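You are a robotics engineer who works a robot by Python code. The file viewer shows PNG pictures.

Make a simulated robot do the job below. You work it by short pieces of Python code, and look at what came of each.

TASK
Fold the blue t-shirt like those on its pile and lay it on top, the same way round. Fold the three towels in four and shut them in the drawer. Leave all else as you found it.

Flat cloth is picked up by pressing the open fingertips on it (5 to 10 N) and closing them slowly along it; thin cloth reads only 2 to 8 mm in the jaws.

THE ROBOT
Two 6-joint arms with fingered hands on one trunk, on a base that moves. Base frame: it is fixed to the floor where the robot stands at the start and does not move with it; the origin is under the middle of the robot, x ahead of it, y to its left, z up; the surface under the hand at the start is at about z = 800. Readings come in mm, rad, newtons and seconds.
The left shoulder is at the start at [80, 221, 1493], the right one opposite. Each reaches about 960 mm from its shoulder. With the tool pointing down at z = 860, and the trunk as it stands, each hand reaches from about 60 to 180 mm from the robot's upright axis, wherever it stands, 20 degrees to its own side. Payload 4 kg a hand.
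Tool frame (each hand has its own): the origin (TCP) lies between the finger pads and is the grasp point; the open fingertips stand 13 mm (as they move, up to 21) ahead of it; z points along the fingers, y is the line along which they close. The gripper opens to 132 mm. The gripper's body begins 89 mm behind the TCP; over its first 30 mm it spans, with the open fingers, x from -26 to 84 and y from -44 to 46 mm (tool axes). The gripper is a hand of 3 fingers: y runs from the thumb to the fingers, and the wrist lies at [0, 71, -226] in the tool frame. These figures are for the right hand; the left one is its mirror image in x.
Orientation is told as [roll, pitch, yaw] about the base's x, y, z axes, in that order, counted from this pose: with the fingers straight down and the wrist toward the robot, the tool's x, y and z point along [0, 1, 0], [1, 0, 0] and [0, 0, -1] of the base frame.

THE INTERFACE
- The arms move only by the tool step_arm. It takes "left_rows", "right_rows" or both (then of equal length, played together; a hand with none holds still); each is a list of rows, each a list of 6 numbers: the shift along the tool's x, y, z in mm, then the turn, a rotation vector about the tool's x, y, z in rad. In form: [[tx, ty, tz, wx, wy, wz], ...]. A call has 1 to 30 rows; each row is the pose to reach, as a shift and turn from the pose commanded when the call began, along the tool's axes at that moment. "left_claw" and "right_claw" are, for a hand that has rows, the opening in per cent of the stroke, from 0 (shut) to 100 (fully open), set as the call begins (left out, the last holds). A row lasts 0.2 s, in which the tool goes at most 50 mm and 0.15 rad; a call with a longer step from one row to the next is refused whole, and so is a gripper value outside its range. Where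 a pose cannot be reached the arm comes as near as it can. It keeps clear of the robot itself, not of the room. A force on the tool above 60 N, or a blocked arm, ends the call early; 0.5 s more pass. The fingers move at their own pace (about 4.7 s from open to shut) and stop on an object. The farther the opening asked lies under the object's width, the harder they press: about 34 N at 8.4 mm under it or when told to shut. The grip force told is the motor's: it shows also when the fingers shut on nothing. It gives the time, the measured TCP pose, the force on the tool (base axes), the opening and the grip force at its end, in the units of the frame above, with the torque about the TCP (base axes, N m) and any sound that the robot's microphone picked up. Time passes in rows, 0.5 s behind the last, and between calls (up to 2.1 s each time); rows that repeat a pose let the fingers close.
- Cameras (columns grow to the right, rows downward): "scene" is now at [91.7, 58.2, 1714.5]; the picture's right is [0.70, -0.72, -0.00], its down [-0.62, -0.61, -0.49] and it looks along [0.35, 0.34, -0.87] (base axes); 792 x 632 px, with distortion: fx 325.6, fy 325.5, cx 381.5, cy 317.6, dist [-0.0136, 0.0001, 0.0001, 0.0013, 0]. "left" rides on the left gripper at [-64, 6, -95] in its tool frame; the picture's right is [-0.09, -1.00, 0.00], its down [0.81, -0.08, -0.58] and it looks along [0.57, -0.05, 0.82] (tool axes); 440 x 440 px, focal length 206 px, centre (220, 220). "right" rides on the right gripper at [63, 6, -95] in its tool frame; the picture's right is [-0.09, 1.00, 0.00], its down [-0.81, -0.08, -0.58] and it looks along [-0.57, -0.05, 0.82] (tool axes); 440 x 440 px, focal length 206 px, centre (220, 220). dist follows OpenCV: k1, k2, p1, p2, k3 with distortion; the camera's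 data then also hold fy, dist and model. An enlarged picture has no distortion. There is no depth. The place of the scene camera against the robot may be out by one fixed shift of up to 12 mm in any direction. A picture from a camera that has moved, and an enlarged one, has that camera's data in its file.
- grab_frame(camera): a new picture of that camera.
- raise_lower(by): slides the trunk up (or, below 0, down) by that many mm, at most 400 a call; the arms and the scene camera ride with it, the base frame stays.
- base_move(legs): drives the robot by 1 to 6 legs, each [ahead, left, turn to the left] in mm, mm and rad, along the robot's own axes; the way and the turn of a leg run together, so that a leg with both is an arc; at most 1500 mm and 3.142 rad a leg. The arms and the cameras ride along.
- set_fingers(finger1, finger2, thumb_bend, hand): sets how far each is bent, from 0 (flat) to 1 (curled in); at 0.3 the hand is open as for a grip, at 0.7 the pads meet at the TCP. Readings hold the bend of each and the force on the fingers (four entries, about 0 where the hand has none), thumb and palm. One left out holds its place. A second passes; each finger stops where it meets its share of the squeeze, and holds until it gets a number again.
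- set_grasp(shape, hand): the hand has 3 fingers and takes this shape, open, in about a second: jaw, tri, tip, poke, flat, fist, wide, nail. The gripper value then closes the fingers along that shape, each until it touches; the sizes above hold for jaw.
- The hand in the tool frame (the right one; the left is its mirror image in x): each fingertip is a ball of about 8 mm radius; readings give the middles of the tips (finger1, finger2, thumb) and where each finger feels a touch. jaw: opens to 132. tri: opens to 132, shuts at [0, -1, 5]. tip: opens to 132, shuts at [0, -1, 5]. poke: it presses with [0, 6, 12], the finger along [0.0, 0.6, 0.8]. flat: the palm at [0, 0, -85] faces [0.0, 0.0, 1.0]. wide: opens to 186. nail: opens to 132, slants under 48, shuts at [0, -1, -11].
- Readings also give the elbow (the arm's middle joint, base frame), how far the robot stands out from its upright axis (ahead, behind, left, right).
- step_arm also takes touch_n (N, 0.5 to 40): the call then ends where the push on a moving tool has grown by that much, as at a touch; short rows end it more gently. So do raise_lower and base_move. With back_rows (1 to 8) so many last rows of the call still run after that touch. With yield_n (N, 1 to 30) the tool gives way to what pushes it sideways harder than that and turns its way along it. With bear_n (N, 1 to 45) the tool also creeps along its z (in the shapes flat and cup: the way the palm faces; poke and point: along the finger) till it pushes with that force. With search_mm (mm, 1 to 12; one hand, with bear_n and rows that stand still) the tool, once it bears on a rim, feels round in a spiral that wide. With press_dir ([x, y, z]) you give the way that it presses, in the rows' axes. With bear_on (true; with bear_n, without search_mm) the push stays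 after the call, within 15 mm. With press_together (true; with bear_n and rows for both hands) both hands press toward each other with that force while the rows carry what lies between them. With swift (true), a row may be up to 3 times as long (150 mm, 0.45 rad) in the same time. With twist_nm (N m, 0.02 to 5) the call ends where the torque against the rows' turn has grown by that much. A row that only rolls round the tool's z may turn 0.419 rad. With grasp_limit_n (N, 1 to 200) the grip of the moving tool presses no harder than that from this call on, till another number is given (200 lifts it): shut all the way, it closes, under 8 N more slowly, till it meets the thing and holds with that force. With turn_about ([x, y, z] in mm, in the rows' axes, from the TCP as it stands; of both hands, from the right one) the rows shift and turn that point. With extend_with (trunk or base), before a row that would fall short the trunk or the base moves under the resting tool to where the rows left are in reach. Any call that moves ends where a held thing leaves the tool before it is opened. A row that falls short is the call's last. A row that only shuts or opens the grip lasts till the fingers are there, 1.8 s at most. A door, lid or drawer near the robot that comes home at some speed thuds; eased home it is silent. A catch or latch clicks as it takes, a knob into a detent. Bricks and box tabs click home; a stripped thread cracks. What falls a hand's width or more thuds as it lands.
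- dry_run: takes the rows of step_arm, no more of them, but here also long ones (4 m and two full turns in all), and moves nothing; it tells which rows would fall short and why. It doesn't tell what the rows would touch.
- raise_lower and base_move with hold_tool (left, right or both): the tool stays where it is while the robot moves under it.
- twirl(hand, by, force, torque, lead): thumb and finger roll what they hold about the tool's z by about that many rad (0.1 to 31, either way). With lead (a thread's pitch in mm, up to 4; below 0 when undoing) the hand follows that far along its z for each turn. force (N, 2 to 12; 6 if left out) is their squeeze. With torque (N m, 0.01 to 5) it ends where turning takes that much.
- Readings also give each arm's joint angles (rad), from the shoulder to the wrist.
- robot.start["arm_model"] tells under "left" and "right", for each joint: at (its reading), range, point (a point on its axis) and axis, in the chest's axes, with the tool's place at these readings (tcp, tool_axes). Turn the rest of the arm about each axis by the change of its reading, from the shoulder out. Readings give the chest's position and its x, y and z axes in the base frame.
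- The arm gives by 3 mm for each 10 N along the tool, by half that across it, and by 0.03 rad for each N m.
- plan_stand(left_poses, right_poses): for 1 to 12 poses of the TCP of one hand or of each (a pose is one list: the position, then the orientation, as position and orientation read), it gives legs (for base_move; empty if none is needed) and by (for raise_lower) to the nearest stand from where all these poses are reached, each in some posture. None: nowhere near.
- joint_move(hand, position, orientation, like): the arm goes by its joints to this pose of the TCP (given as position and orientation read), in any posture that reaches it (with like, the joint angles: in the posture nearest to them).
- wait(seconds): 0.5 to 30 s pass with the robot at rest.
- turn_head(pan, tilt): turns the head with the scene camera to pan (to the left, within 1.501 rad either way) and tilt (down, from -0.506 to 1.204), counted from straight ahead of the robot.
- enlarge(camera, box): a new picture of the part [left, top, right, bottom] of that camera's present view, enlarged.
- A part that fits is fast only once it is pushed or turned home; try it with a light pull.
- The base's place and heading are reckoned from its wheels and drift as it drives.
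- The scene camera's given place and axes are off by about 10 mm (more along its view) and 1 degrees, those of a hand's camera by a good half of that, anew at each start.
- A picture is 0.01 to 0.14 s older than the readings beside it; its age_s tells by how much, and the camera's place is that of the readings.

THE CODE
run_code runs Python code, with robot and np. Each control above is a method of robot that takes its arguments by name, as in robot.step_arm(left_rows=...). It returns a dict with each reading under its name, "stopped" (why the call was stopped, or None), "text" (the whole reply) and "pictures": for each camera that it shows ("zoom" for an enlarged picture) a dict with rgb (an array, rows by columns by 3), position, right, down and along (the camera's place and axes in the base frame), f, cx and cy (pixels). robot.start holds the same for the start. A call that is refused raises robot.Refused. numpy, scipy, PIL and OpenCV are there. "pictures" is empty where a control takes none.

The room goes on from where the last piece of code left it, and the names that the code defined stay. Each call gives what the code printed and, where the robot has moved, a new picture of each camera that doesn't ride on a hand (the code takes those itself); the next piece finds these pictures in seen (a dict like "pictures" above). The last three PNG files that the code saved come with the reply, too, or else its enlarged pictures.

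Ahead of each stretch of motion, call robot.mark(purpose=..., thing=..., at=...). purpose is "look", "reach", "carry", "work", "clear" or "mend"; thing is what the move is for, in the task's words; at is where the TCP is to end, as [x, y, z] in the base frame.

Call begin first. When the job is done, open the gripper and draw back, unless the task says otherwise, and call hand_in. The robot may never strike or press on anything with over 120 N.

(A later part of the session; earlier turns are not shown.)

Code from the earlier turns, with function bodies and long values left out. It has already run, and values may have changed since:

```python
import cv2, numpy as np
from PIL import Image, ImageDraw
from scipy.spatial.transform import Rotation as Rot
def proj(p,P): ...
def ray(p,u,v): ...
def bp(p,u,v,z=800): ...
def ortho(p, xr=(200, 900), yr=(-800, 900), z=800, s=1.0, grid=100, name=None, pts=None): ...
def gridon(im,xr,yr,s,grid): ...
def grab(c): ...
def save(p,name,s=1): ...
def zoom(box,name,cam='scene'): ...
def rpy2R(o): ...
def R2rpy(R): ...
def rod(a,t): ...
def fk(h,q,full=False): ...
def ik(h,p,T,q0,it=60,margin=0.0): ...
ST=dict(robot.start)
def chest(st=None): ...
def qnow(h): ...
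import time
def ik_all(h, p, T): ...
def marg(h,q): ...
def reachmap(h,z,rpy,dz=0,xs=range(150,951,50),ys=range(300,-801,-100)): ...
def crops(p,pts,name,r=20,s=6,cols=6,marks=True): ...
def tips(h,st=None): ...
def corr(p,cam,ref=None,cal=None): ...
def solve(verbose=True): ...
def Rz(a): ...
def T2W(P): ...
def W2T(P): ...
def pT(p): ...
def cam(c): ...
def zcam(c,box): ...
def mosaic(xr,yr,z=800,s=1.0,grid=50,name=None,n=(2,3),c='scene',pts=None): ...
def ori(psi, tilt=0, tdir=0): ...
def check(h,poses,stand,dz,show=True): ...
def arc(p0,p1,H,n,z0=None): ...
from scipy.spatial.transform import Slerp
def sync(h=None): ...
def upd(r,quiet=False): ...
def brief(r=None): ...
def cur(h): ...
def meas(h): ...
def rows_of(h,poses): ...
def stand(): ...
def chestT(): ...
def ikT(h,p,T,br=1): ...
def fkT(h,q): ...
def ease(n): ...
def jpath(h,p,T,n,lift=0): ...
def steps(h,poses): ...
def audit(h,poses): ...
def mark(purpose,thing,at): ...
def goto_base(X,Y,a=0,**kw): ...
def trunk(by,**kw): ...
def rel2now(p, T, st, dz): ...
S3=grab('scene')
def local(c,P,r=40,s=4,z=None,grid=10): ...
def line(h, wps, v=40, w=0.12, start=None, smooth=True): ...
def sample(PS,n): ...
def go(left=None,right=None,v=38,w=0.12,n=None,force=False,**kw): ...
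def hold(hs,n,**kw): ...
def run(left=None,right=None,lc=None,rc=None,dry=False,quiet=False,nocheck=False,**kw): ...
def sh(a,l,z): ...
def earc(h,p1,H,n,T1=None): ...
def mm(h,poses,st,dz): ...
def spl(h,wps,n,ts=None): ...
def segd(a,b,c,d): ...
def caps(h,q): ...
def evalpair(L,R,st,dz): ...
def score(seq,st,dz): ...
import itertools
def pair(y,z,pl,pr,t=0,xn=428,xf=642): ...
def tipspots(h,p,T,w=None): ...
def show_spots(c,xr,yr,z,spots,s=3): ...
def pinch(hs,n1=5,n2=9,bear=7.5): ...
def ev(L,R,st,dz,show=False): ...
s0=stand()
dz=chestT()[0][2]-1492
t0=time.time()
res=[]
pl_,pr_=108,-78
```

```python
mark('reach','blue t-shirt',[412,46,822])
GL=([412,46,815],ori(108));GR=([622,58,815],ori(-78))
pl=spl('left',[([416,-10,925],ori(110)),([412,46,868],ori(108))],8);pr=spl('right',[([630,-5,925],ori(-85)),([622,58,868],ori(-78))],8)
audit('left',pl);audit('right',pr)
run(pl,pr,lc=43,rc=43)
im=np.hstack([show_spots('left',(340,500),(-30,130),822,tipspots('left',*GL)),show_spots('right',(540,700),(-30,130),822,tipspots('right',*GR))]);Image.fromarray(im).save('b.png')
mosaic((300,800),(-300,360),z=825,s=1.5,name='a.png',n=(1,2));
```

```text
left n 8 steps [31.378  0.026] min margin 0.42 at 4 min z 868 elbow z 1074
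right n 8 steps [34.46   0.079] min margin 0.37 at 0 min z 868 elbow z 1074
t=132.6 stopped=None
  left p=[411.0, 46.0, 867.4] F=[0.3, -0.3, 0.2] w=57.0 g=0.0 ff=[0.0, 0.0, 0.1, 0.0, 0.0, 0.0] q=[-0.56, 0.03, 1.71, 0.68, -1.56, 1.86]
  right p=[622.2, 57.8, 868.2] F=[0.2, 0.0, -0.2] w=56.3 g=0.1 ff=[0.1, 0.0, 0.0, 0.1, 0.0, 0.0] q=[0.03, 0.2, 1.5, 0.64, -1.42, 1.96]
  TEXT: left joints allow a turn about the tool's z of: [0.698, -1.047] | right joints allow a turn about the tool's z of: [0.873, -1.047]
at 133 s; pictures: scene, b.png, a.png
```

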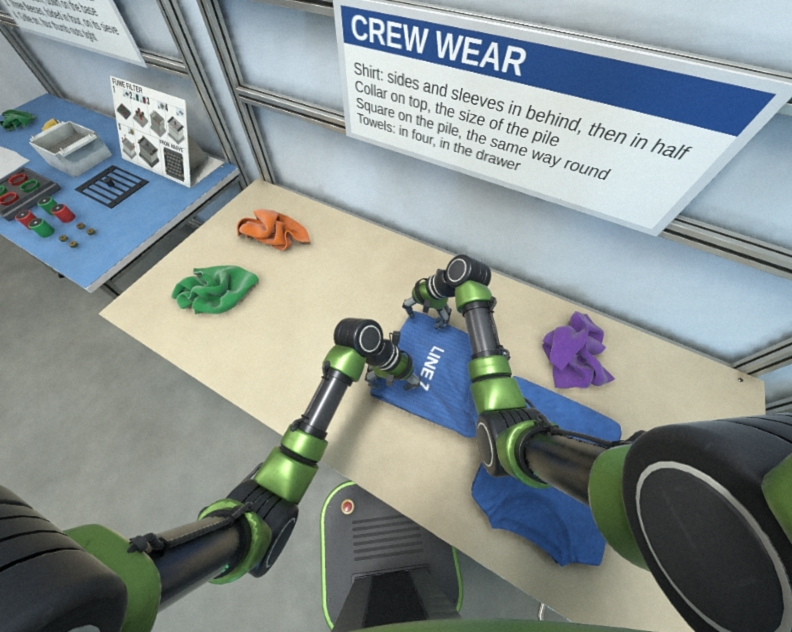

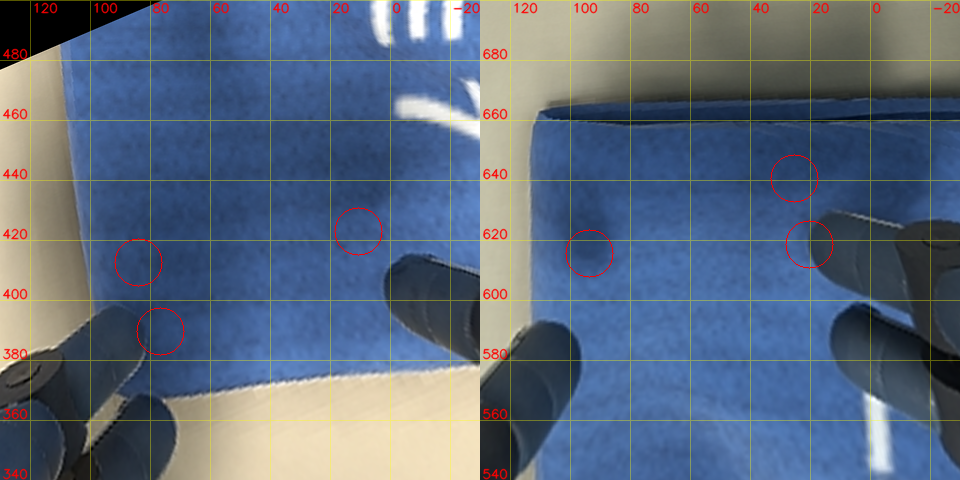

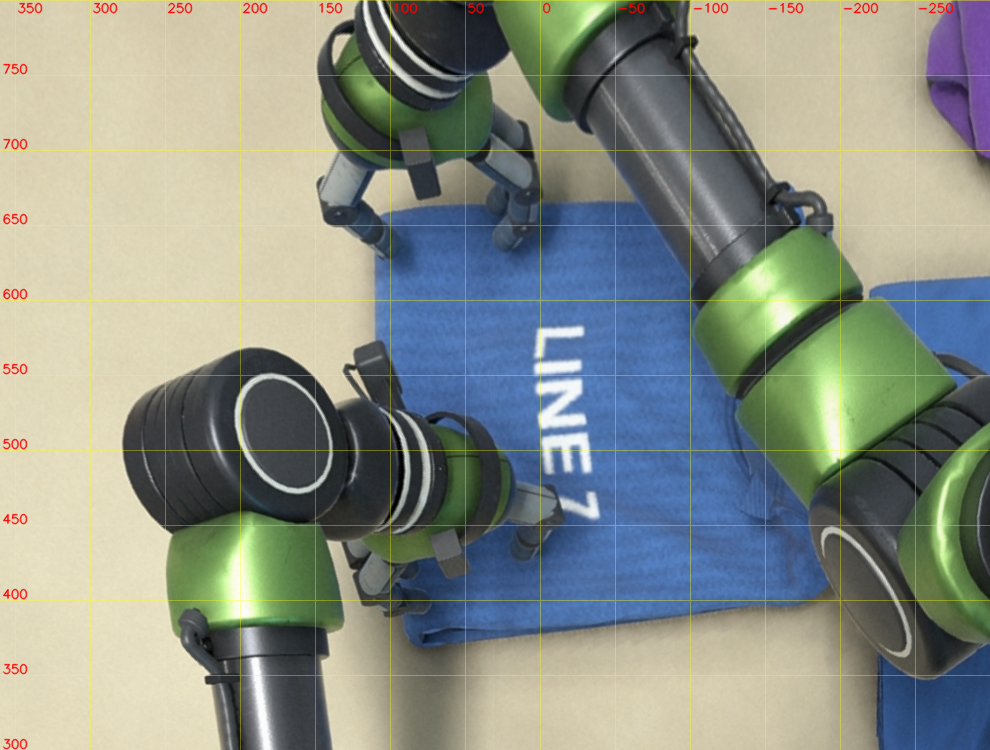

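```python
sync()
go([([413,46,826],ori(108))],[([623,58,826],ori(-78))],n=4,quiet=True)
mark('carry','blue t-shirt',[413,20,930])
pinch(['left','right'],n1=6,n2=12,bear=8)
go([([413,40,860],ori(108)),([413,20,930],ori(108))],[([623,52,860],ori(-78)),([623,32,930],ori(-78))],n=7)
save(zcam('scene',[330,270,510,450]),'a.png')
save(grab('left'),'b.png',1.5);save(grab('right'),'c.png',1.5)
```

```text
left n 4 steps [12.079  0.001] min margin 0.47 at 0 min z 826 elbow z 1074
right n 4 steps [12.3    0.001] min margin 0.62 at 0 min z 826 elbow z 1088
  down [([413.2, 45.6, 822.8], [-0.4, 0.7, 6.5]), ([623.8, 57.7, 823.1], [-0.3, -0.2, 7.0])]
t=142.0 stopped=None
  left p=[414.1, 46.1, 822.2] F=[0.4, -0.4, 7.6] w=9.3 g=33.9 ff=[0.0, 0.0, 0.0, 0.0, 0.1, 0.0] q=[-0.56, 0.04, 1.57, 0.68, -1.44, 1.78]
  right p=[623.7, 57.9, 820.9] F=[0.6, -0.3, 7.9] w=18.6 g=34.0 ff=[0.0, 0.0, 0.0, 0.0, 0.0, 0.0] q=[0.03, 0.22, 1.35, 0.65, -1.31, 1.88]
  TEXT: left joints allow a turn about the tool's z of: [1.047, -1.047] | right joints allow a turn about the tool's z of: [0.873, -1.571]
  tips [[-12.1, 7.7, 5.6], [12.4, 5.6, 3.6], [-0.1, -15.7, 2.8]]
  tips [[12.2, 17.3, 3.3], [-12.4, 16.6, 3.7], [0.4, -6.5, -0.2]]
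left n 7 steps [19.805  0.003] min margin 0.35 at 6 min z 832 elbow z 1075
right n 7 steps [20.038  0.004] min margin 0.42 at 6 min z 831 elbow z 1087
t=144.2 stopped=None
  left p=[412.2, 20.1, 928.3] F=[0.8, 0.1, -0.7] w=9.0 g=34.1 ff=[0.0, 0.0, 0.0, 0.1, 0.0, 0.0] q=[-0.63, 0.05, 1.87, 0.66, -1.66, 2.02]
  right p=[623.4, 31.1, 928.8] F=[-0.3, 0.1, -0.3] w=17.9 g=34.1 ff=[0.1, 0.1, 0.0, 0.0, 0.0, 0.0] q=[0.08, 0.18, 1.7, 0.65, -1.6, 2.04]
  TEXT: left joints allow a turn about the tool's z of: [0.524, -0.873] | right joints allow a turn about the tool's z of: [0.873, -0.698]
at 145 s; pictures: scene, a.png, b.png, c.png
```

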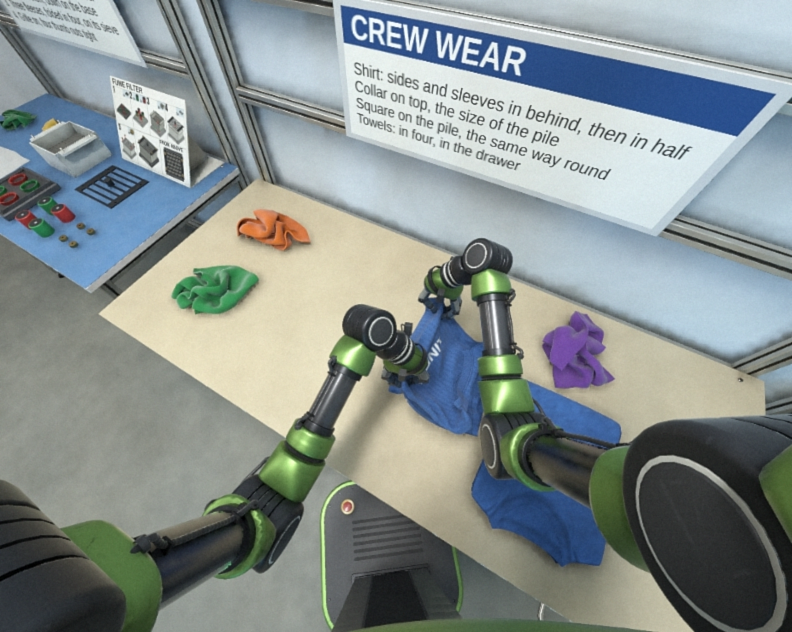

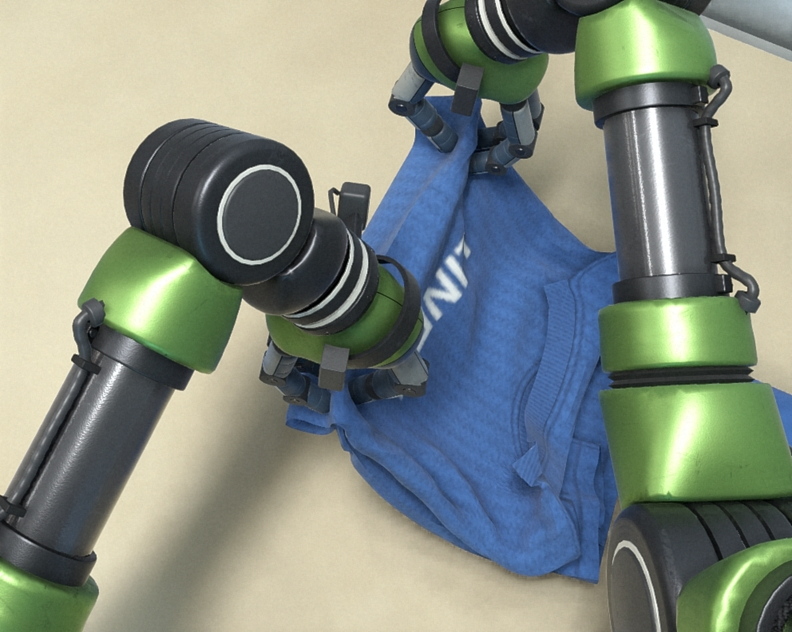

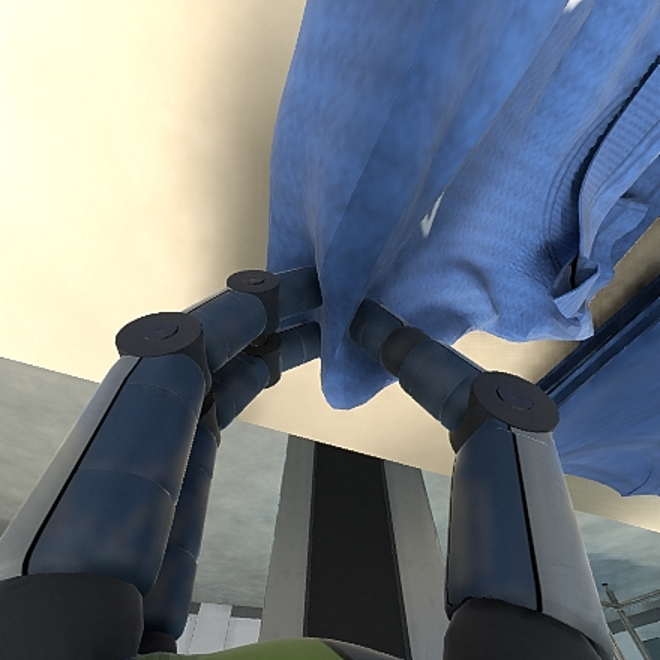

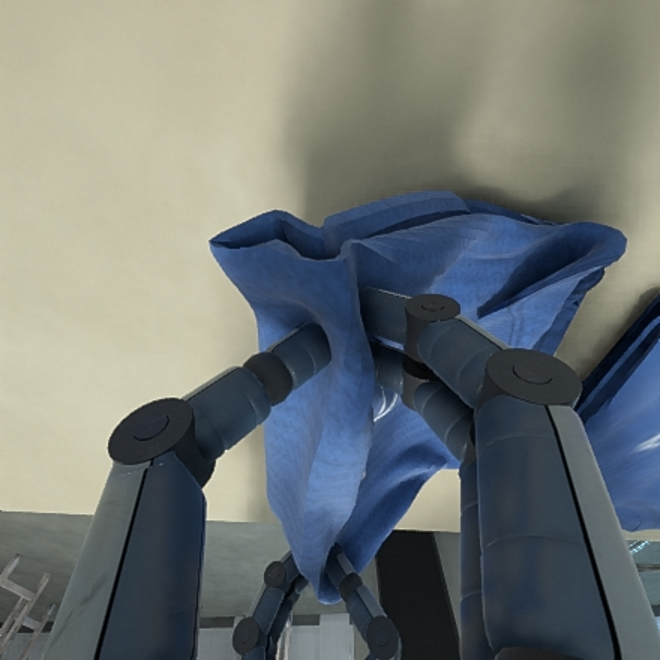

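```python
print(ST['trunk travel left (down, up)'])
mark('carry','blue t-shirt',[413,-5,1175])
trunk(min(135,ST['trunk travel left (down, up)'][1]-2))
go([([413,-5,1175],ori(108,10,40))],[([623,7,1175],ori(-78,10,40))],n=6)
save(zcam('scene',[330,250,530,450]),'a.png')
save(grab('left'),'b.png',1.5);save(grab('right'),'c.png',1.5)
```

```text
[-700.0, 140.0]
t=147.3 stopped=None
  left p=[412.5, 20.3, 1062.8] F=[0.8, 0.5, -0.5] w=9.0 g=33.8 ff=[0.1, 0.1, 0.0, 0.0, 0.0, 0.1] q=[-0.62, 0.05, 1.87, 0.67, -1.65, 2.01]
  right p=[623.9, 31.2, 1062.9] F=[-0.3, -0.2, -0.6] w=17.9 g=34.7 ff=[0.0, 0.0, 0.0, 0.0, 0.0, 0.1] q=[0.08, 0.18, 1.7, 0.65, -1.6, 2.04]
left n 6 steps [23.002  0.035] min margin 0.21 at 5 min z 1077 elbow z 1210
right n 6 steps [22.939  0.035] min margin 0.27 at 5 min z 1077 elbow z 1218
t=149.7 stopped=None
  left p=[413.6, -5.9, 1175.5] F=[0.9, 0.2, -1.0] w=9.0 g=33.7 ff=[0.1, 0.0, 0.0, 0.1, 0.0, 0.1] q=[-0.76, 0.11, 2.16, 0.52, -1.8, 2.19]
  right p=[622.7, 6.3, 1176.0] F=[0.1, 0.8, -0.7] w=17.6 g=33.7 ff=[0.0, 0.1, 0.1, 0.1, 0.0, 0.1] q=[0.15, 0.16, 2.06, 0.72, -1.75, 2.1]
  TEXT: left joints allow a turn about the tool's z of: [0.349, -0.873] | right joints allow a turn about the tool's z of: [0.873, -0.349]
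at 150 s; pictures: scene, a.png, b.png, c.png
```

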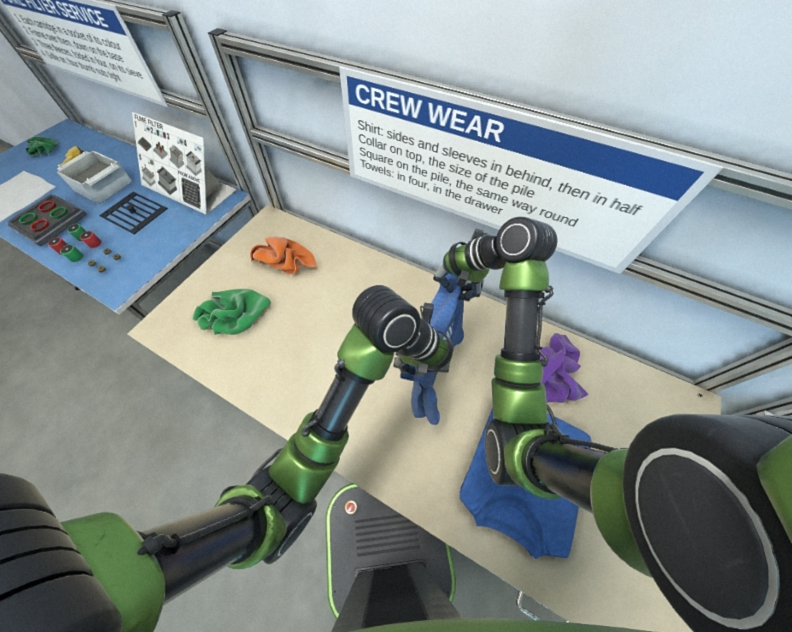

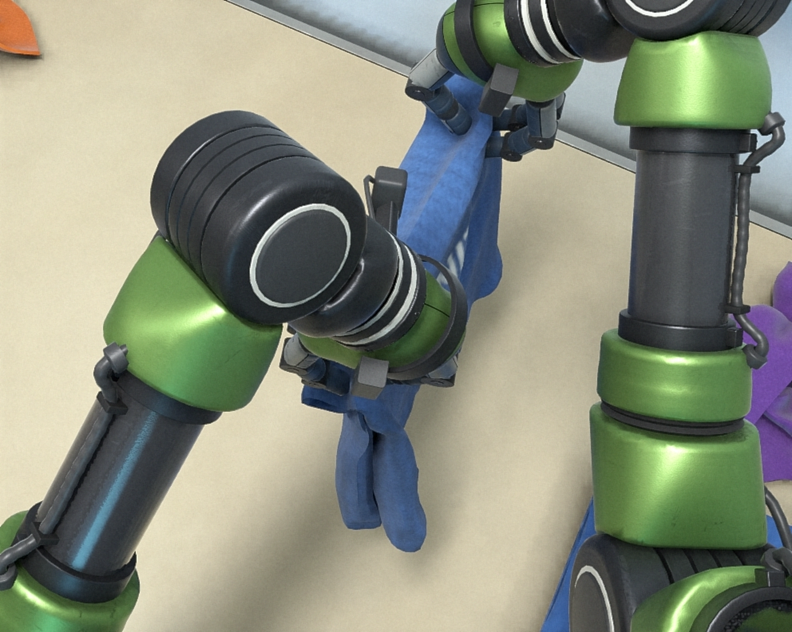

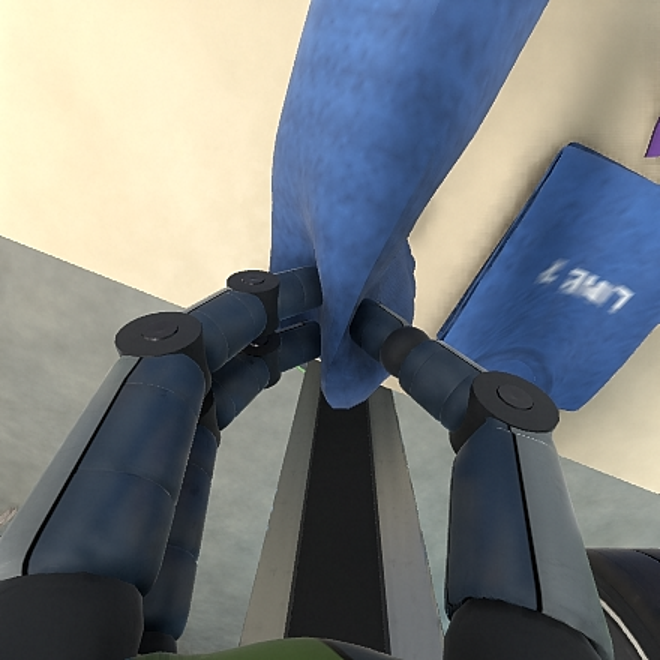

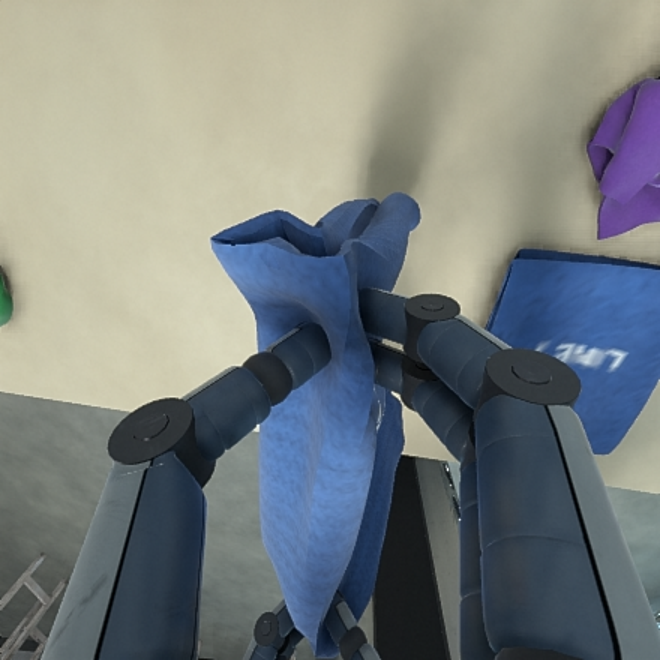

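```python
stA=(-120,-170,-0.5)
HL=([255,-250,1185],ori(15,42,0));HR=([255,-460,1185],ori(-171,20,0))
print(ev(HL,HR,stA,90,True))
mark('carry','blue t-shirt',[255,-250,1185])
go([rel2now(*HL,stA,0)],[rel2now(*HR,stA,0)],v=22,w=0.07)
goto_base(*stA)
upd(robot.turn_head(pan=0.05,tilt=1.1),True)
save(zcam('scene',[270,250,520,500]),'a.png')
save(grab('left'),'b.png',1.5);save(grab('right'),'c.png',1.5)
```

```text
[-0.62 -0.23  2.49  0.03 -2.09  1.34] [-0.25 -0.15  2.34  0.34 -1.2   2.76]
(-0.08, 0)
left n 12 steps [20.805  0.078] min margin -0.10 at 9 min z 1176 elbow z 1206
Traceback (most recent call last):
  File "code50", line 6, in <module>
    go([rel2now(*HL,stA,0)],[rel2now(*HR,stA,0)],v=22,w=0.07)
    ~~^^^^^^^^^^^^^^^^^^^^^^^^^^^^^^^^^^^^^^^^^^^^^^^^^^^^^^^
  File "code13", line 18, in go
    if m<-0.005 and not force: raise Exception('out of range '+h)
                               ^^^^^^^^^^^^^^^^^^^^^^^^^^^^^^^^^^
Exception: out of range left
at 150 s; pictures: none, as the robot has not moved
```

```python
res=[]
for al,X,Y,t in itertools.product((-0.7,-0.55,-0.4),(-220,-180,-140),(-220,-170,-120,-70),(45,55)):
    HL=([265,-250,1180],ori(15,t,0));HR=([265,-460,1180],ori(-171,20,0))
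    res.append((round(float(score([(HL,HR),(([400,-250,1020],ori(15,t*0.65,0)),([400,-460,1020],ori(-171,15,0)))],(X,Y,al),90)),2),al,X,Y,t))
for r in sorted(res,reverse=True)[:8]:print(r)
```

```text
(0.16, -0.4, -220, -70, 55)
(0.16, -0.55, -220, -170, 55)
(0.15, -0.4, -220, -120, 55)
(0.15, -0.4, -220, -170, 55)
(0.14, -0.4, -180, -170, 55)
(0.14, -0.55, -180, -170, 55)
(0.14, -0.55, -220, -70, 55)
(0.14, -0.55, -220, -120, 55)
at 150 s; pictures: none, as the robot has not moved
```

```python
stA=(-190,-160,-0.48)
HL=([265,-250,1182],ori(15,52,0));HR=([265,-460,1182],ori(-171,22,0))
print(ev(HL,HR,stA,90,True))
go([rel2now(*HL,stA,0)],[rel2now(*HR,stA,0)],v=22,w=0.07)
goto_base(*stA)
upd(robot.turn_head(pan=0.05,tilt=1.1),True)
save(zcam('scene',[270,230,520,480]),'a.png')
save(grab('left'),'b.png',1.5);save(grab('right'),'c.png',1.5)
```

```text
[-0.51 -0.17  2.36 -0.1  -1.92  1.13] [-0.25  0.01  2.14  0.33 -1.12  2.76]
(0.08, 86)
left n 14 steps [20.887  0.08 ] min margin -0.02 at 7 min z 1175 elbow z 1206
Traceback (most recent call last):
  File "code52", line 5, in <module>
    go([rel2now(*HL,stA,0)],[rel2now(*HR,stA,0)],v=22,w=0.07)
    ~~^^^^^^^^^^^^^^^^^^^^^^^^^^^^^^^^^^^^^^^^^^^^^^^^^^^^^^^
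  File "code13", line 18, in go
    if m<-0.005 and not force: raise Exception('out of range '+h)
                               ^^^^^^^^^^^^^^^^^^^^^^^^^^^^^^^^^^
Exception: out of range left
at 150 s; pictures: none, as the robot has not moved
```

```python
def blend(h,p1,T1,n,lead=1.0):
    p0,T0=cur(h);sl=Slerp([0,1],Rot.from_matrix([T0,T1]))
    return [(p0+(np.array(p1)-p0)*t,sl(min(1,1-(1-min(t,1))**lead)).as_matrix()) for t in ease(n)]
pl=blend('left',*rel2now(*HL,stA,0),15,1.8);pr=blend('right',*rel2now(*HR,stA,0),15,1.0)
audit('left',pl);audit('right',pr);print([round(np.linalg.norm(a[0]-b[0])) for a,b in zip(pl,pr)])
run(pl,pr)
goto_base(*stA)
upd(robot.turn_head(pan=0.05,tilt=1.1),True)
save(zcam('scene',[270,230,520,480]),'a.png')
save(grab('left'),'b.png',1.5);save(grab('right'),'c.png',1.5)
```

```text
left n 15 steps [19.56   0.095] min margin -0.00 at 6 min z 1175 elbow z 1206
right n 15 steps [12.602  0.047] min margin 0.24 at 14 min z 1175 elbow z 1207
[209, 208, 207, 206, 205, 204, 203, 203, 204, 204, 205, 206, 208, 209, 210]
t=154.2 stopped=None
  left p=[344.4, 223.1, 1182.8] F=[1.3, 1.3, -1.4] w=9.6 g=33.7 ff=[0.1, 0.0, 0.1, 0.1, 0.1, 0.0] q=[-0.54, -0.18, 2.37, -0.12, -1.94, 1.15]
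  right p=[532.1, 131.1, 1183.3] F=[0.0, 1.5, -0.5] w=17.0 g=33.9 ff=[0.1, 0.0, 0.0, 0.1, 0.0, 0.1] q=[-0.25, -0.01, 2.17, 0.35, -1.13, 2.75]
  TEXT: left joints allow a turn about the tool's z of: [0.0, -1.571] | right joints allow a turn about the tool's z of: [0.175, -1.396]
t=157.5 stopped=None
  left p=[264.7, -248.1, 1182.4] F=[1.7, -0.6, -0.6] w=9.3 g=34.2 ff=[0.0, 0.1, 0.0, 0.0, 0.0, 0.1] q=[-0.54, -0.18, 2.37, -0.12, -1.94, 1.15]
  right p=[266.9, -457.5, 1183.3] F=[1.0, 0.5, 0.1] w=16.3 g=33.9 ff=[0.0, 0.0, 0.1, 0.1, 0.1, 0.0] q=[-0.24, -0.0, 2.17, 0.35, -1.13, 2.75]
  stand [-196.347 -165.686   -0.464]
at 159 s; pictures: scene, a.png, b.png, c.png
```

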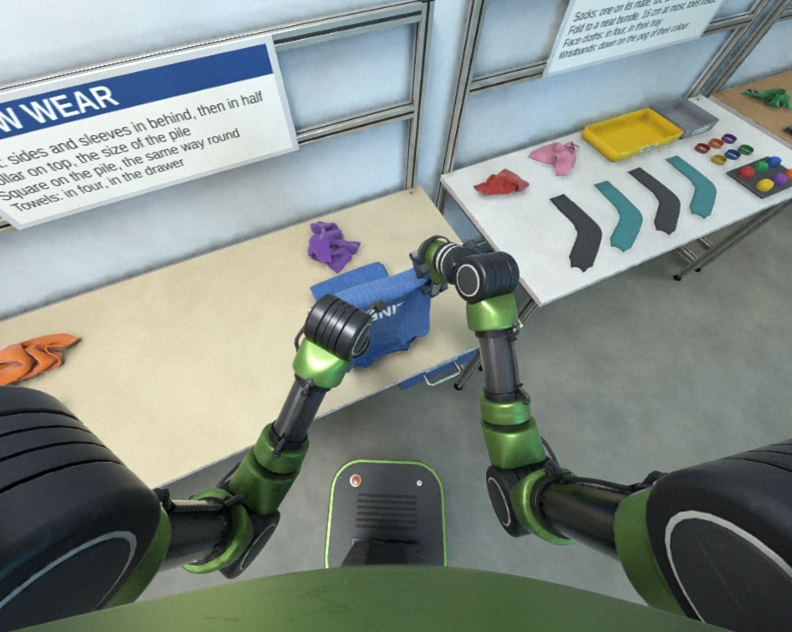

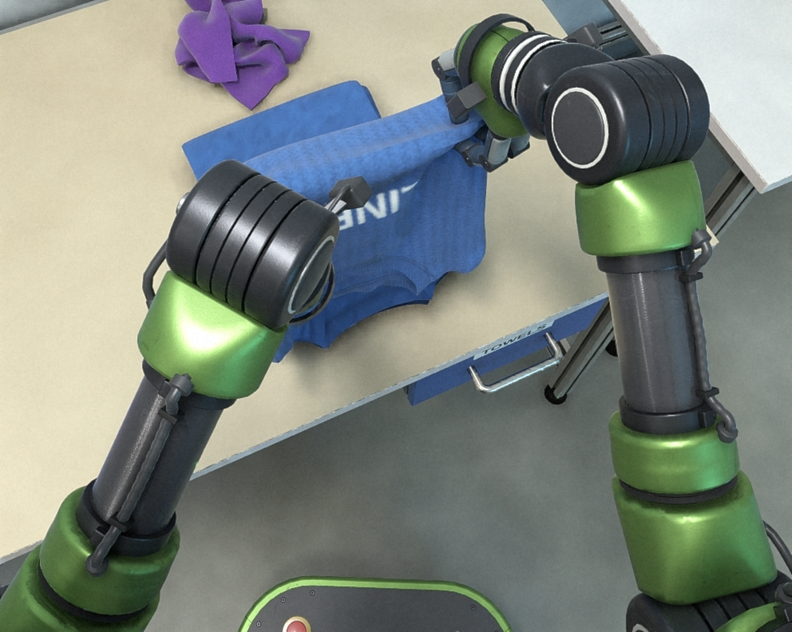

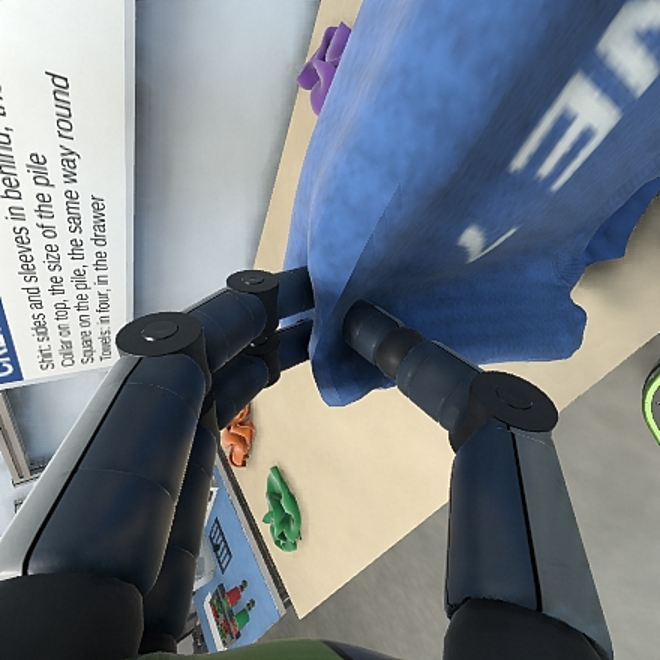

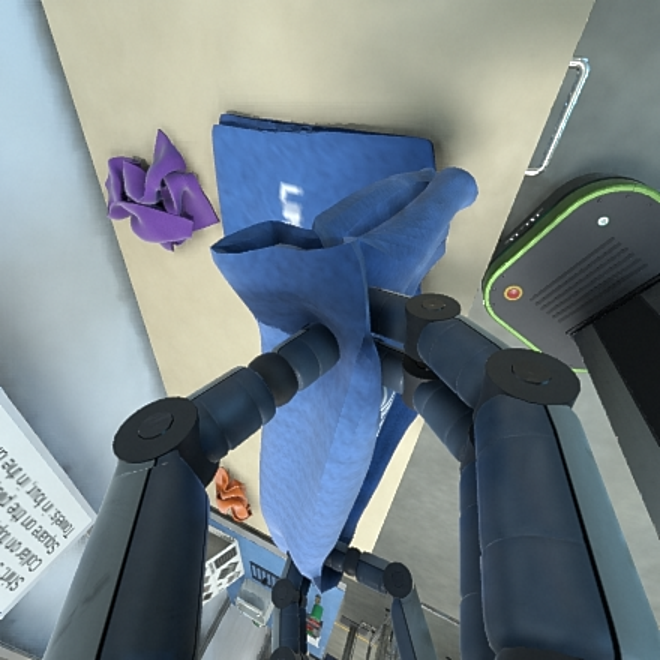

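```python
def tri(obs):
    A=np.zeros((3,3));b=np.zeros(3)
    for p,uv in obs:
        d=ray(p,*uv);M=np.eye(3)-np.outer(d,d);A+=M;b+=M@p['position']
    X=np.linalg.solve(A,b)
    return X,[round(float(np.linalg.norm(np.cross(ray(p,*uv),X-p['position']))),1) for p,uv in obs]
def ticks(p,name,s=1.0,step=50):
    im=cv2.resize(p['rgb'],None,fx=s,fy=s,interpolation=cv2.INTER_CUBIC);H,W=p['rgb'].shape[:2]
    for u in range(0,W,step):
        for v in range(0,H,step): cv2.circle(im,(int(u*s),int(v*s)),1,(255,255,0),-1)
        cv2.putText(im,str(u),(int(u*s)+1,10),0,0.38,(255,0,0),1,cv2.LINE_AA)
    for v in range(step,H,step): cv2.putText(im,str(v),(1,int(v*s)-2),0,0.38,(255,0,0),1,cv2.LINE_AA)
    Image.fromarray(im).save(name)
ZA=zcam('scene',[305,250,455,385]);ticks(ZA,'a.png',1.3)
ZB=zcam('left',[330,100,440,260]);ticks(ZB,'b.png',1.8)
ZC=zcam('right',[130,50,340,200]);ticks(ZC,'c.png',1.8)
```

```text
at 163 s; pictures: a.png, b.png, c.png
```

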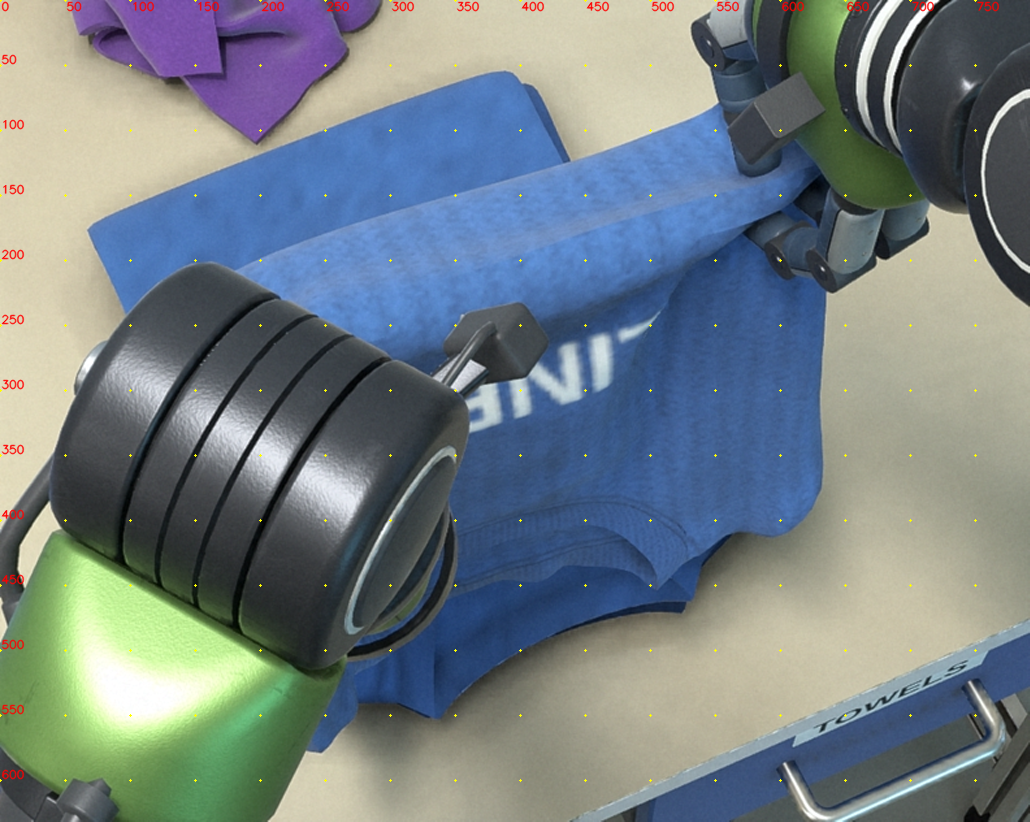

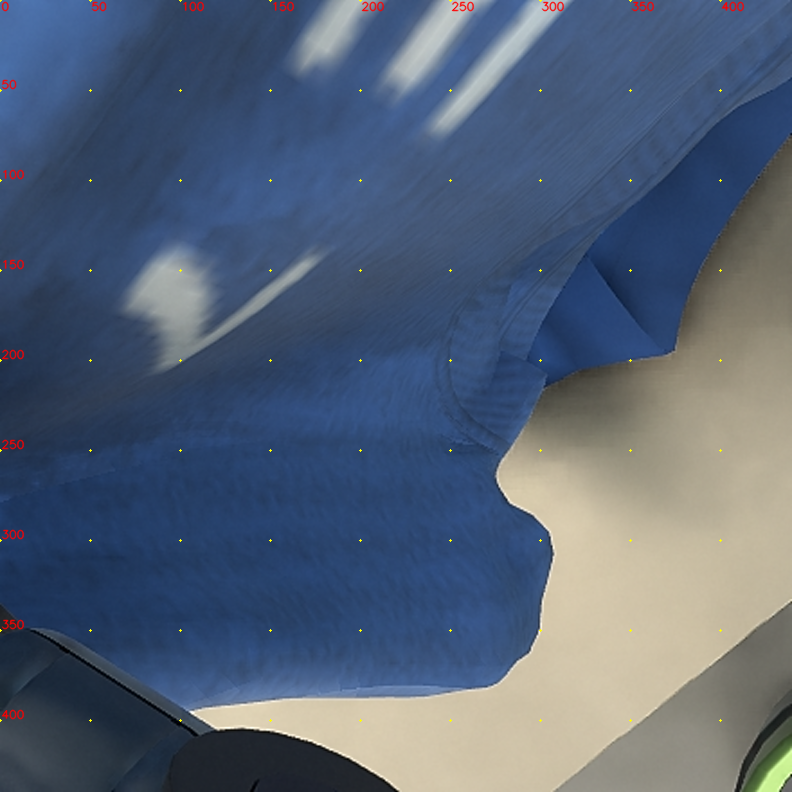

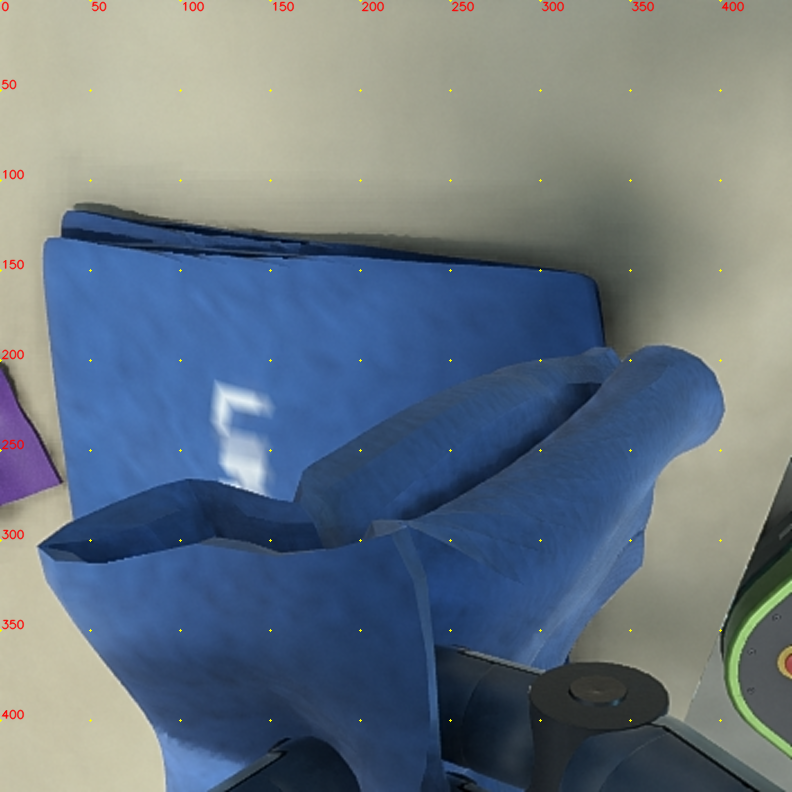

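```python
np.set_printoptions(precision=1,suppress=True,linewidth=160)
print('pile far right top',tri([(ZA,(392,56)),(ZC,(26,133))]))
print('pile left collar pt',tri([(ZA,(337,552)),(ZB,(375,195))]))
print('pile right collar pt',tri([(ZA,(527,463)),(ZC,(357,315))]))
print('hang right shoulder',tri([(ZA,(625,395)),(ZC,(392,205))]))
print('hang right collar pt',[ (x,(lambda d,o:o+d*(x-o[0])/d[0])(ray(ZA,508,452),ZA['position'])) for x in(240,255,270)])
for z in (840,850,860): print(z,'far left',bp(ZA,68,178,z),'far right',bp(ZA,392,56,z),bp(ZC,26,133,z),'near right',bp(ZC,330,153,z),'collar',bp(ZA,337,552,z),bp(ZA,527,463,z))
RH=cam('right');ZD=zcam('right',[330,20,420,130]);ticks(ZD,'a.png',1.6)
ZE=zcam('scene',[385,335,485,400]);ticks(ZE,'b.png',1.3)
ortho(pT(corr(S3,'scene')),xr=(200,700),yr=(-580,-180),z=850,s=1.6,grid=50,name='c.png');
```

```text
pile far right top (array([ 584.1, -494.4,  849.6]), [3.8, 3.8])
pile left collar pt (array([ 238. , -299.1,  846.9]), [0.8, 0.8])
pile right collar pt (array([ 218.7, -415.1,  931.5]), [7.2, 7.2])
hang right shoulder (array([ 224.2, -488.8,  944.8]), [1.5, 1.5])
hang right collar pt [(240, array([ 240. , -421.9,  887.1])), (255, array([ 255. , -431.6,  846.4])), (270, array([ 270. , -441.2,  805.7]))]
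840 far left [ 592.6 -232.8  840. ] far right [ 595.7 -498.7  840. ] [ 587.1 -493.1  840. ] near right [ 281.5 -506.3  840. ] collar [ 240.1 -300.5  840. ] [ 244.9 -441.2  840. ]
850 far left [ 585.3 -232.5  850. ] far right [ 588.5 -495.7  850. ] [ 578.9 -493.9  850. ] near right [ 280.4 -506.8  850. ] collar [ 236.6 -299.5  850. ] [ 241.3 -438.7  850. ]
860 far left [ 578.1 -232.3  860. ] far right [ 581.2 -492.6  860. ] [ 570.7 -494.6  860. ] near right [ 279.3 -507.3  860. ] collar [ 233.  -298.6  860. ] [ 237.8 -436.2  860. ]
at 165 s; pictures: a.png, b.png, c.png
```

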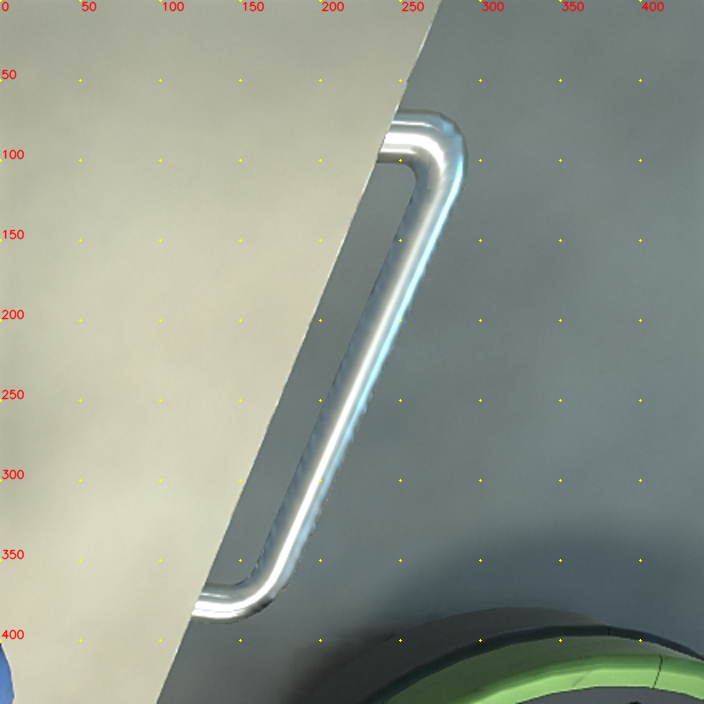

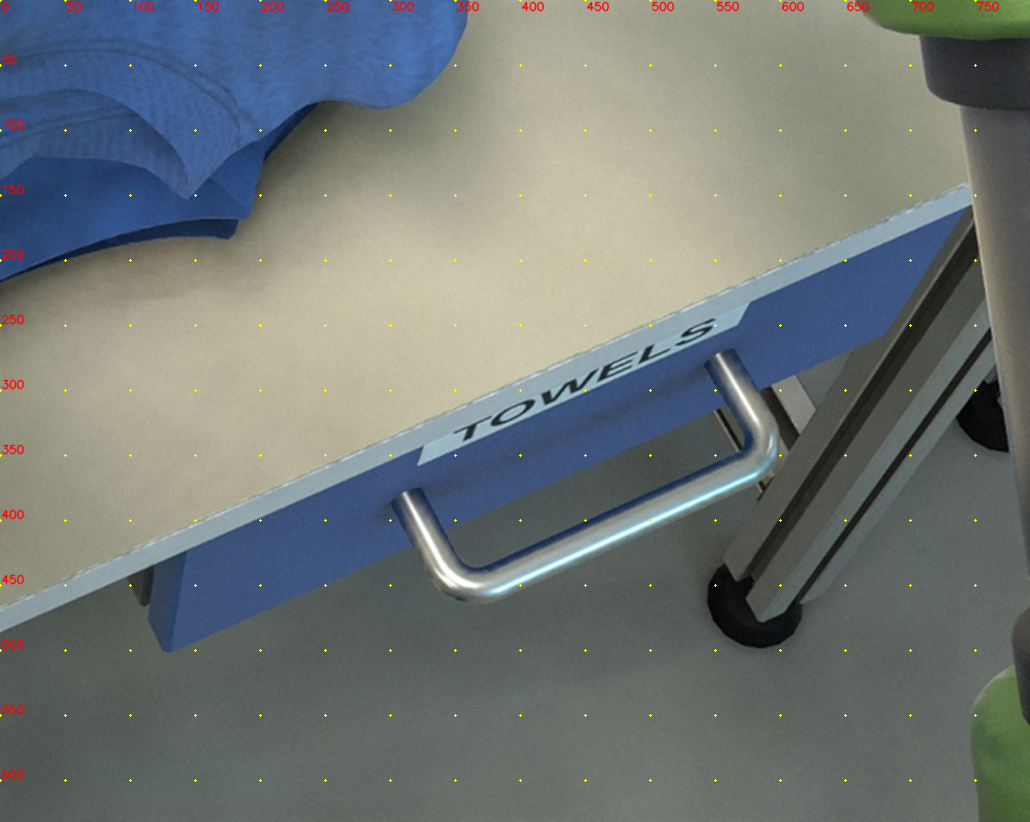

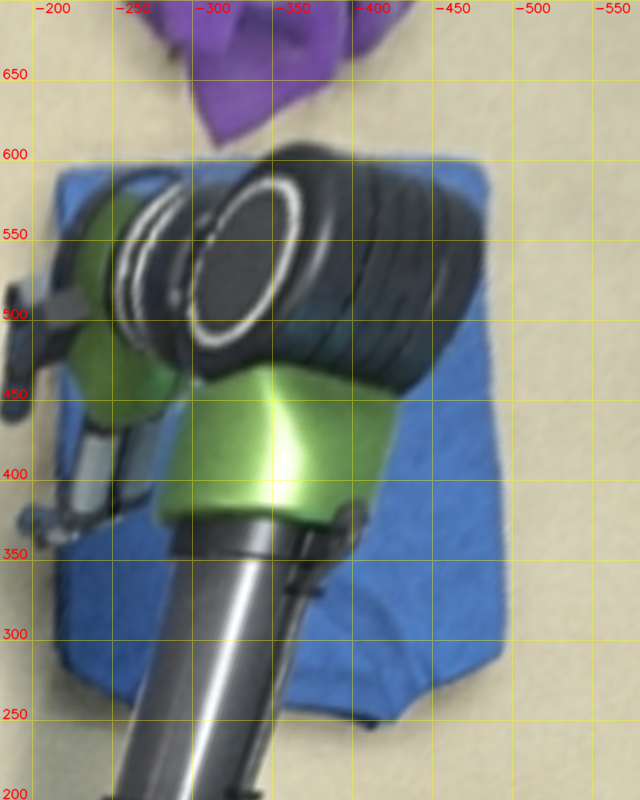

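```python
YL,YR=-261,-471
pl=spl('left',[([255,YL,1142],ori(15,51,0)),([305,YL,1095],ori(15,46,0)),([400,YL,1002],ori(15,36,0))],14,ts=[0,0.7,1.5,3])
pr=spl('right',[([255,YR,1142],ori(-171,22,0)),([305,YR,1095],ori(-171,20,0)),([400,YR,1002],ori(-171,15,0))],14,ts=[0,0.7,1.5,3])
audit('left',pl);audit('right',pr)
for st_ in ((70,-130,-0.46),(50,-130,-0.46),(70,-160,-0.46)):
    print(st_,ev(pl[-1],pr[-1],st_,90),ev(([542,YL,868],ori(15)),([542,YR,868],ori(-171)),st_,90),ev(([542,YL,868],ori(15,10,0)),([542,YR,868],ori(-171)),st_,90))
mark('carry','blue t-shirt',[520,YL,872])
run(pl,pr)
save(zcam('scene',[290,220,500,430]),'a.png')
save(grab('left'),'b.png',1.5);save(grab('right'),'c.png',1.5)
```

```text
left n 14 steps [25.4  0. ] min margin 0.10 at 0 min z 1002 elbow z 1206
right n 14 steps [25.4  0. ] min margin 0.27 at 0 min z 1002 elbow z 1205
(70, -130, -0.46) (0.18, 85) (0.21, 86) (0.26, 85)
(50, -130, -0.46) (0.23, 85) (0.17, 86) (0.21, 85)
(70, -160, -0.46) (0.15, 85) (0.25, 86) (0.27, 85)
t=168.8 stopped=None
  left p=[399.7, -260.4, 1003.0] F=[0.7, -0.4, -0.5] w=9.3 g=34.0 ff=[0.0, 0.0, 0.0, 0.0, 0.0, 0.0] q=[-0.15, 0.09, 1.64, 0.16, -1.66, 0.84]
  right p=[399.4, -470.4, 1002.6] F=[1.1, 0.5, -0.2] w=16.3 g=34.1 ff=[0.0, 0.0, 0.1, 0.0, 0.0, 0.0] q=[-0.3, 0.32, 1.26, 0.38, -0.68, 2.61]
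  TEXT: left joints allow a turn about the tool's z of: [4.014, -1.745] | right joints allow a turn about the tool's z of: [0.175, -5.934]
at 170 s; pictures: scene, a.png, b.png, c.png
```

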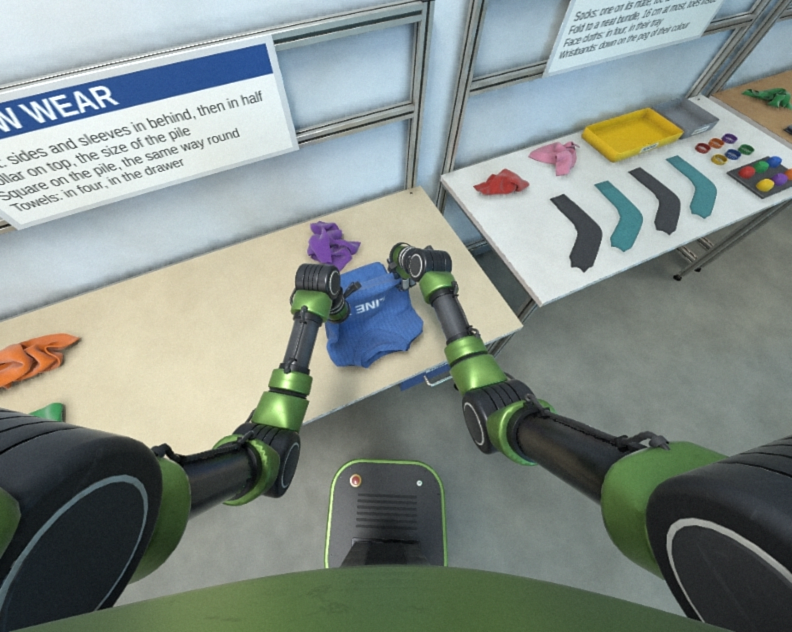

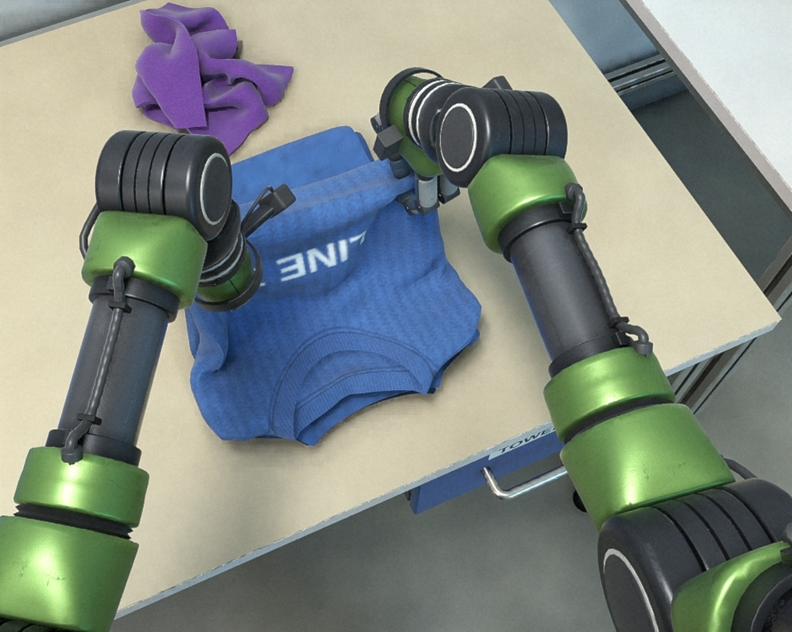

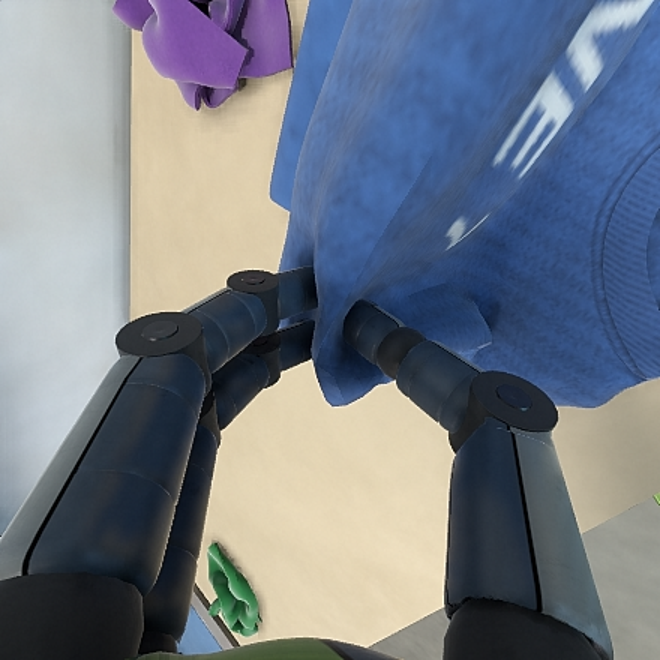

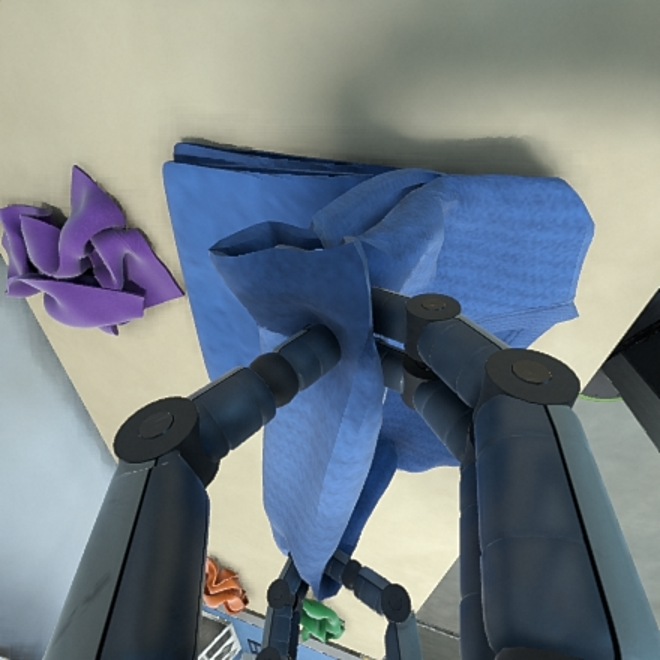

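```python
goto_base(55,-145,-0.464,hold_tool='both')
mosaic((150,700),(-620,-120),z=852,s=1.6,name='a.png',n=(1,1));
save(grab('left'),'b.png',1.5);save(grab('right'),'c.png',1.5)
```

```text
t=177.5 stopped=None
  left p=[403.1, -262.1, 1003.7] F=[1.6, -0.6, -0.3] w=9.3 g=33.9 ff=[0.1, 0.0, 0.1, 0.0, 0.0, 0.1] q=[-0.78, -0.29, 2.01, 0.1, -1.58, 1.45]
  right p=[402.6, -472.5, 1003.5] F=[1.1, 0.2, -0.4] w=16.3 g=33.9 ff=[0.0, 0.1, 0.1, 0.1, 0.1, 0.1] q=[-0.05, -0.32, 1.97, 0.59, -0.86, 2.34]
  stand [  65.4 -144.9   -0.5]
at 179 s; pictures: scene, a.png, b.png, c.png
```

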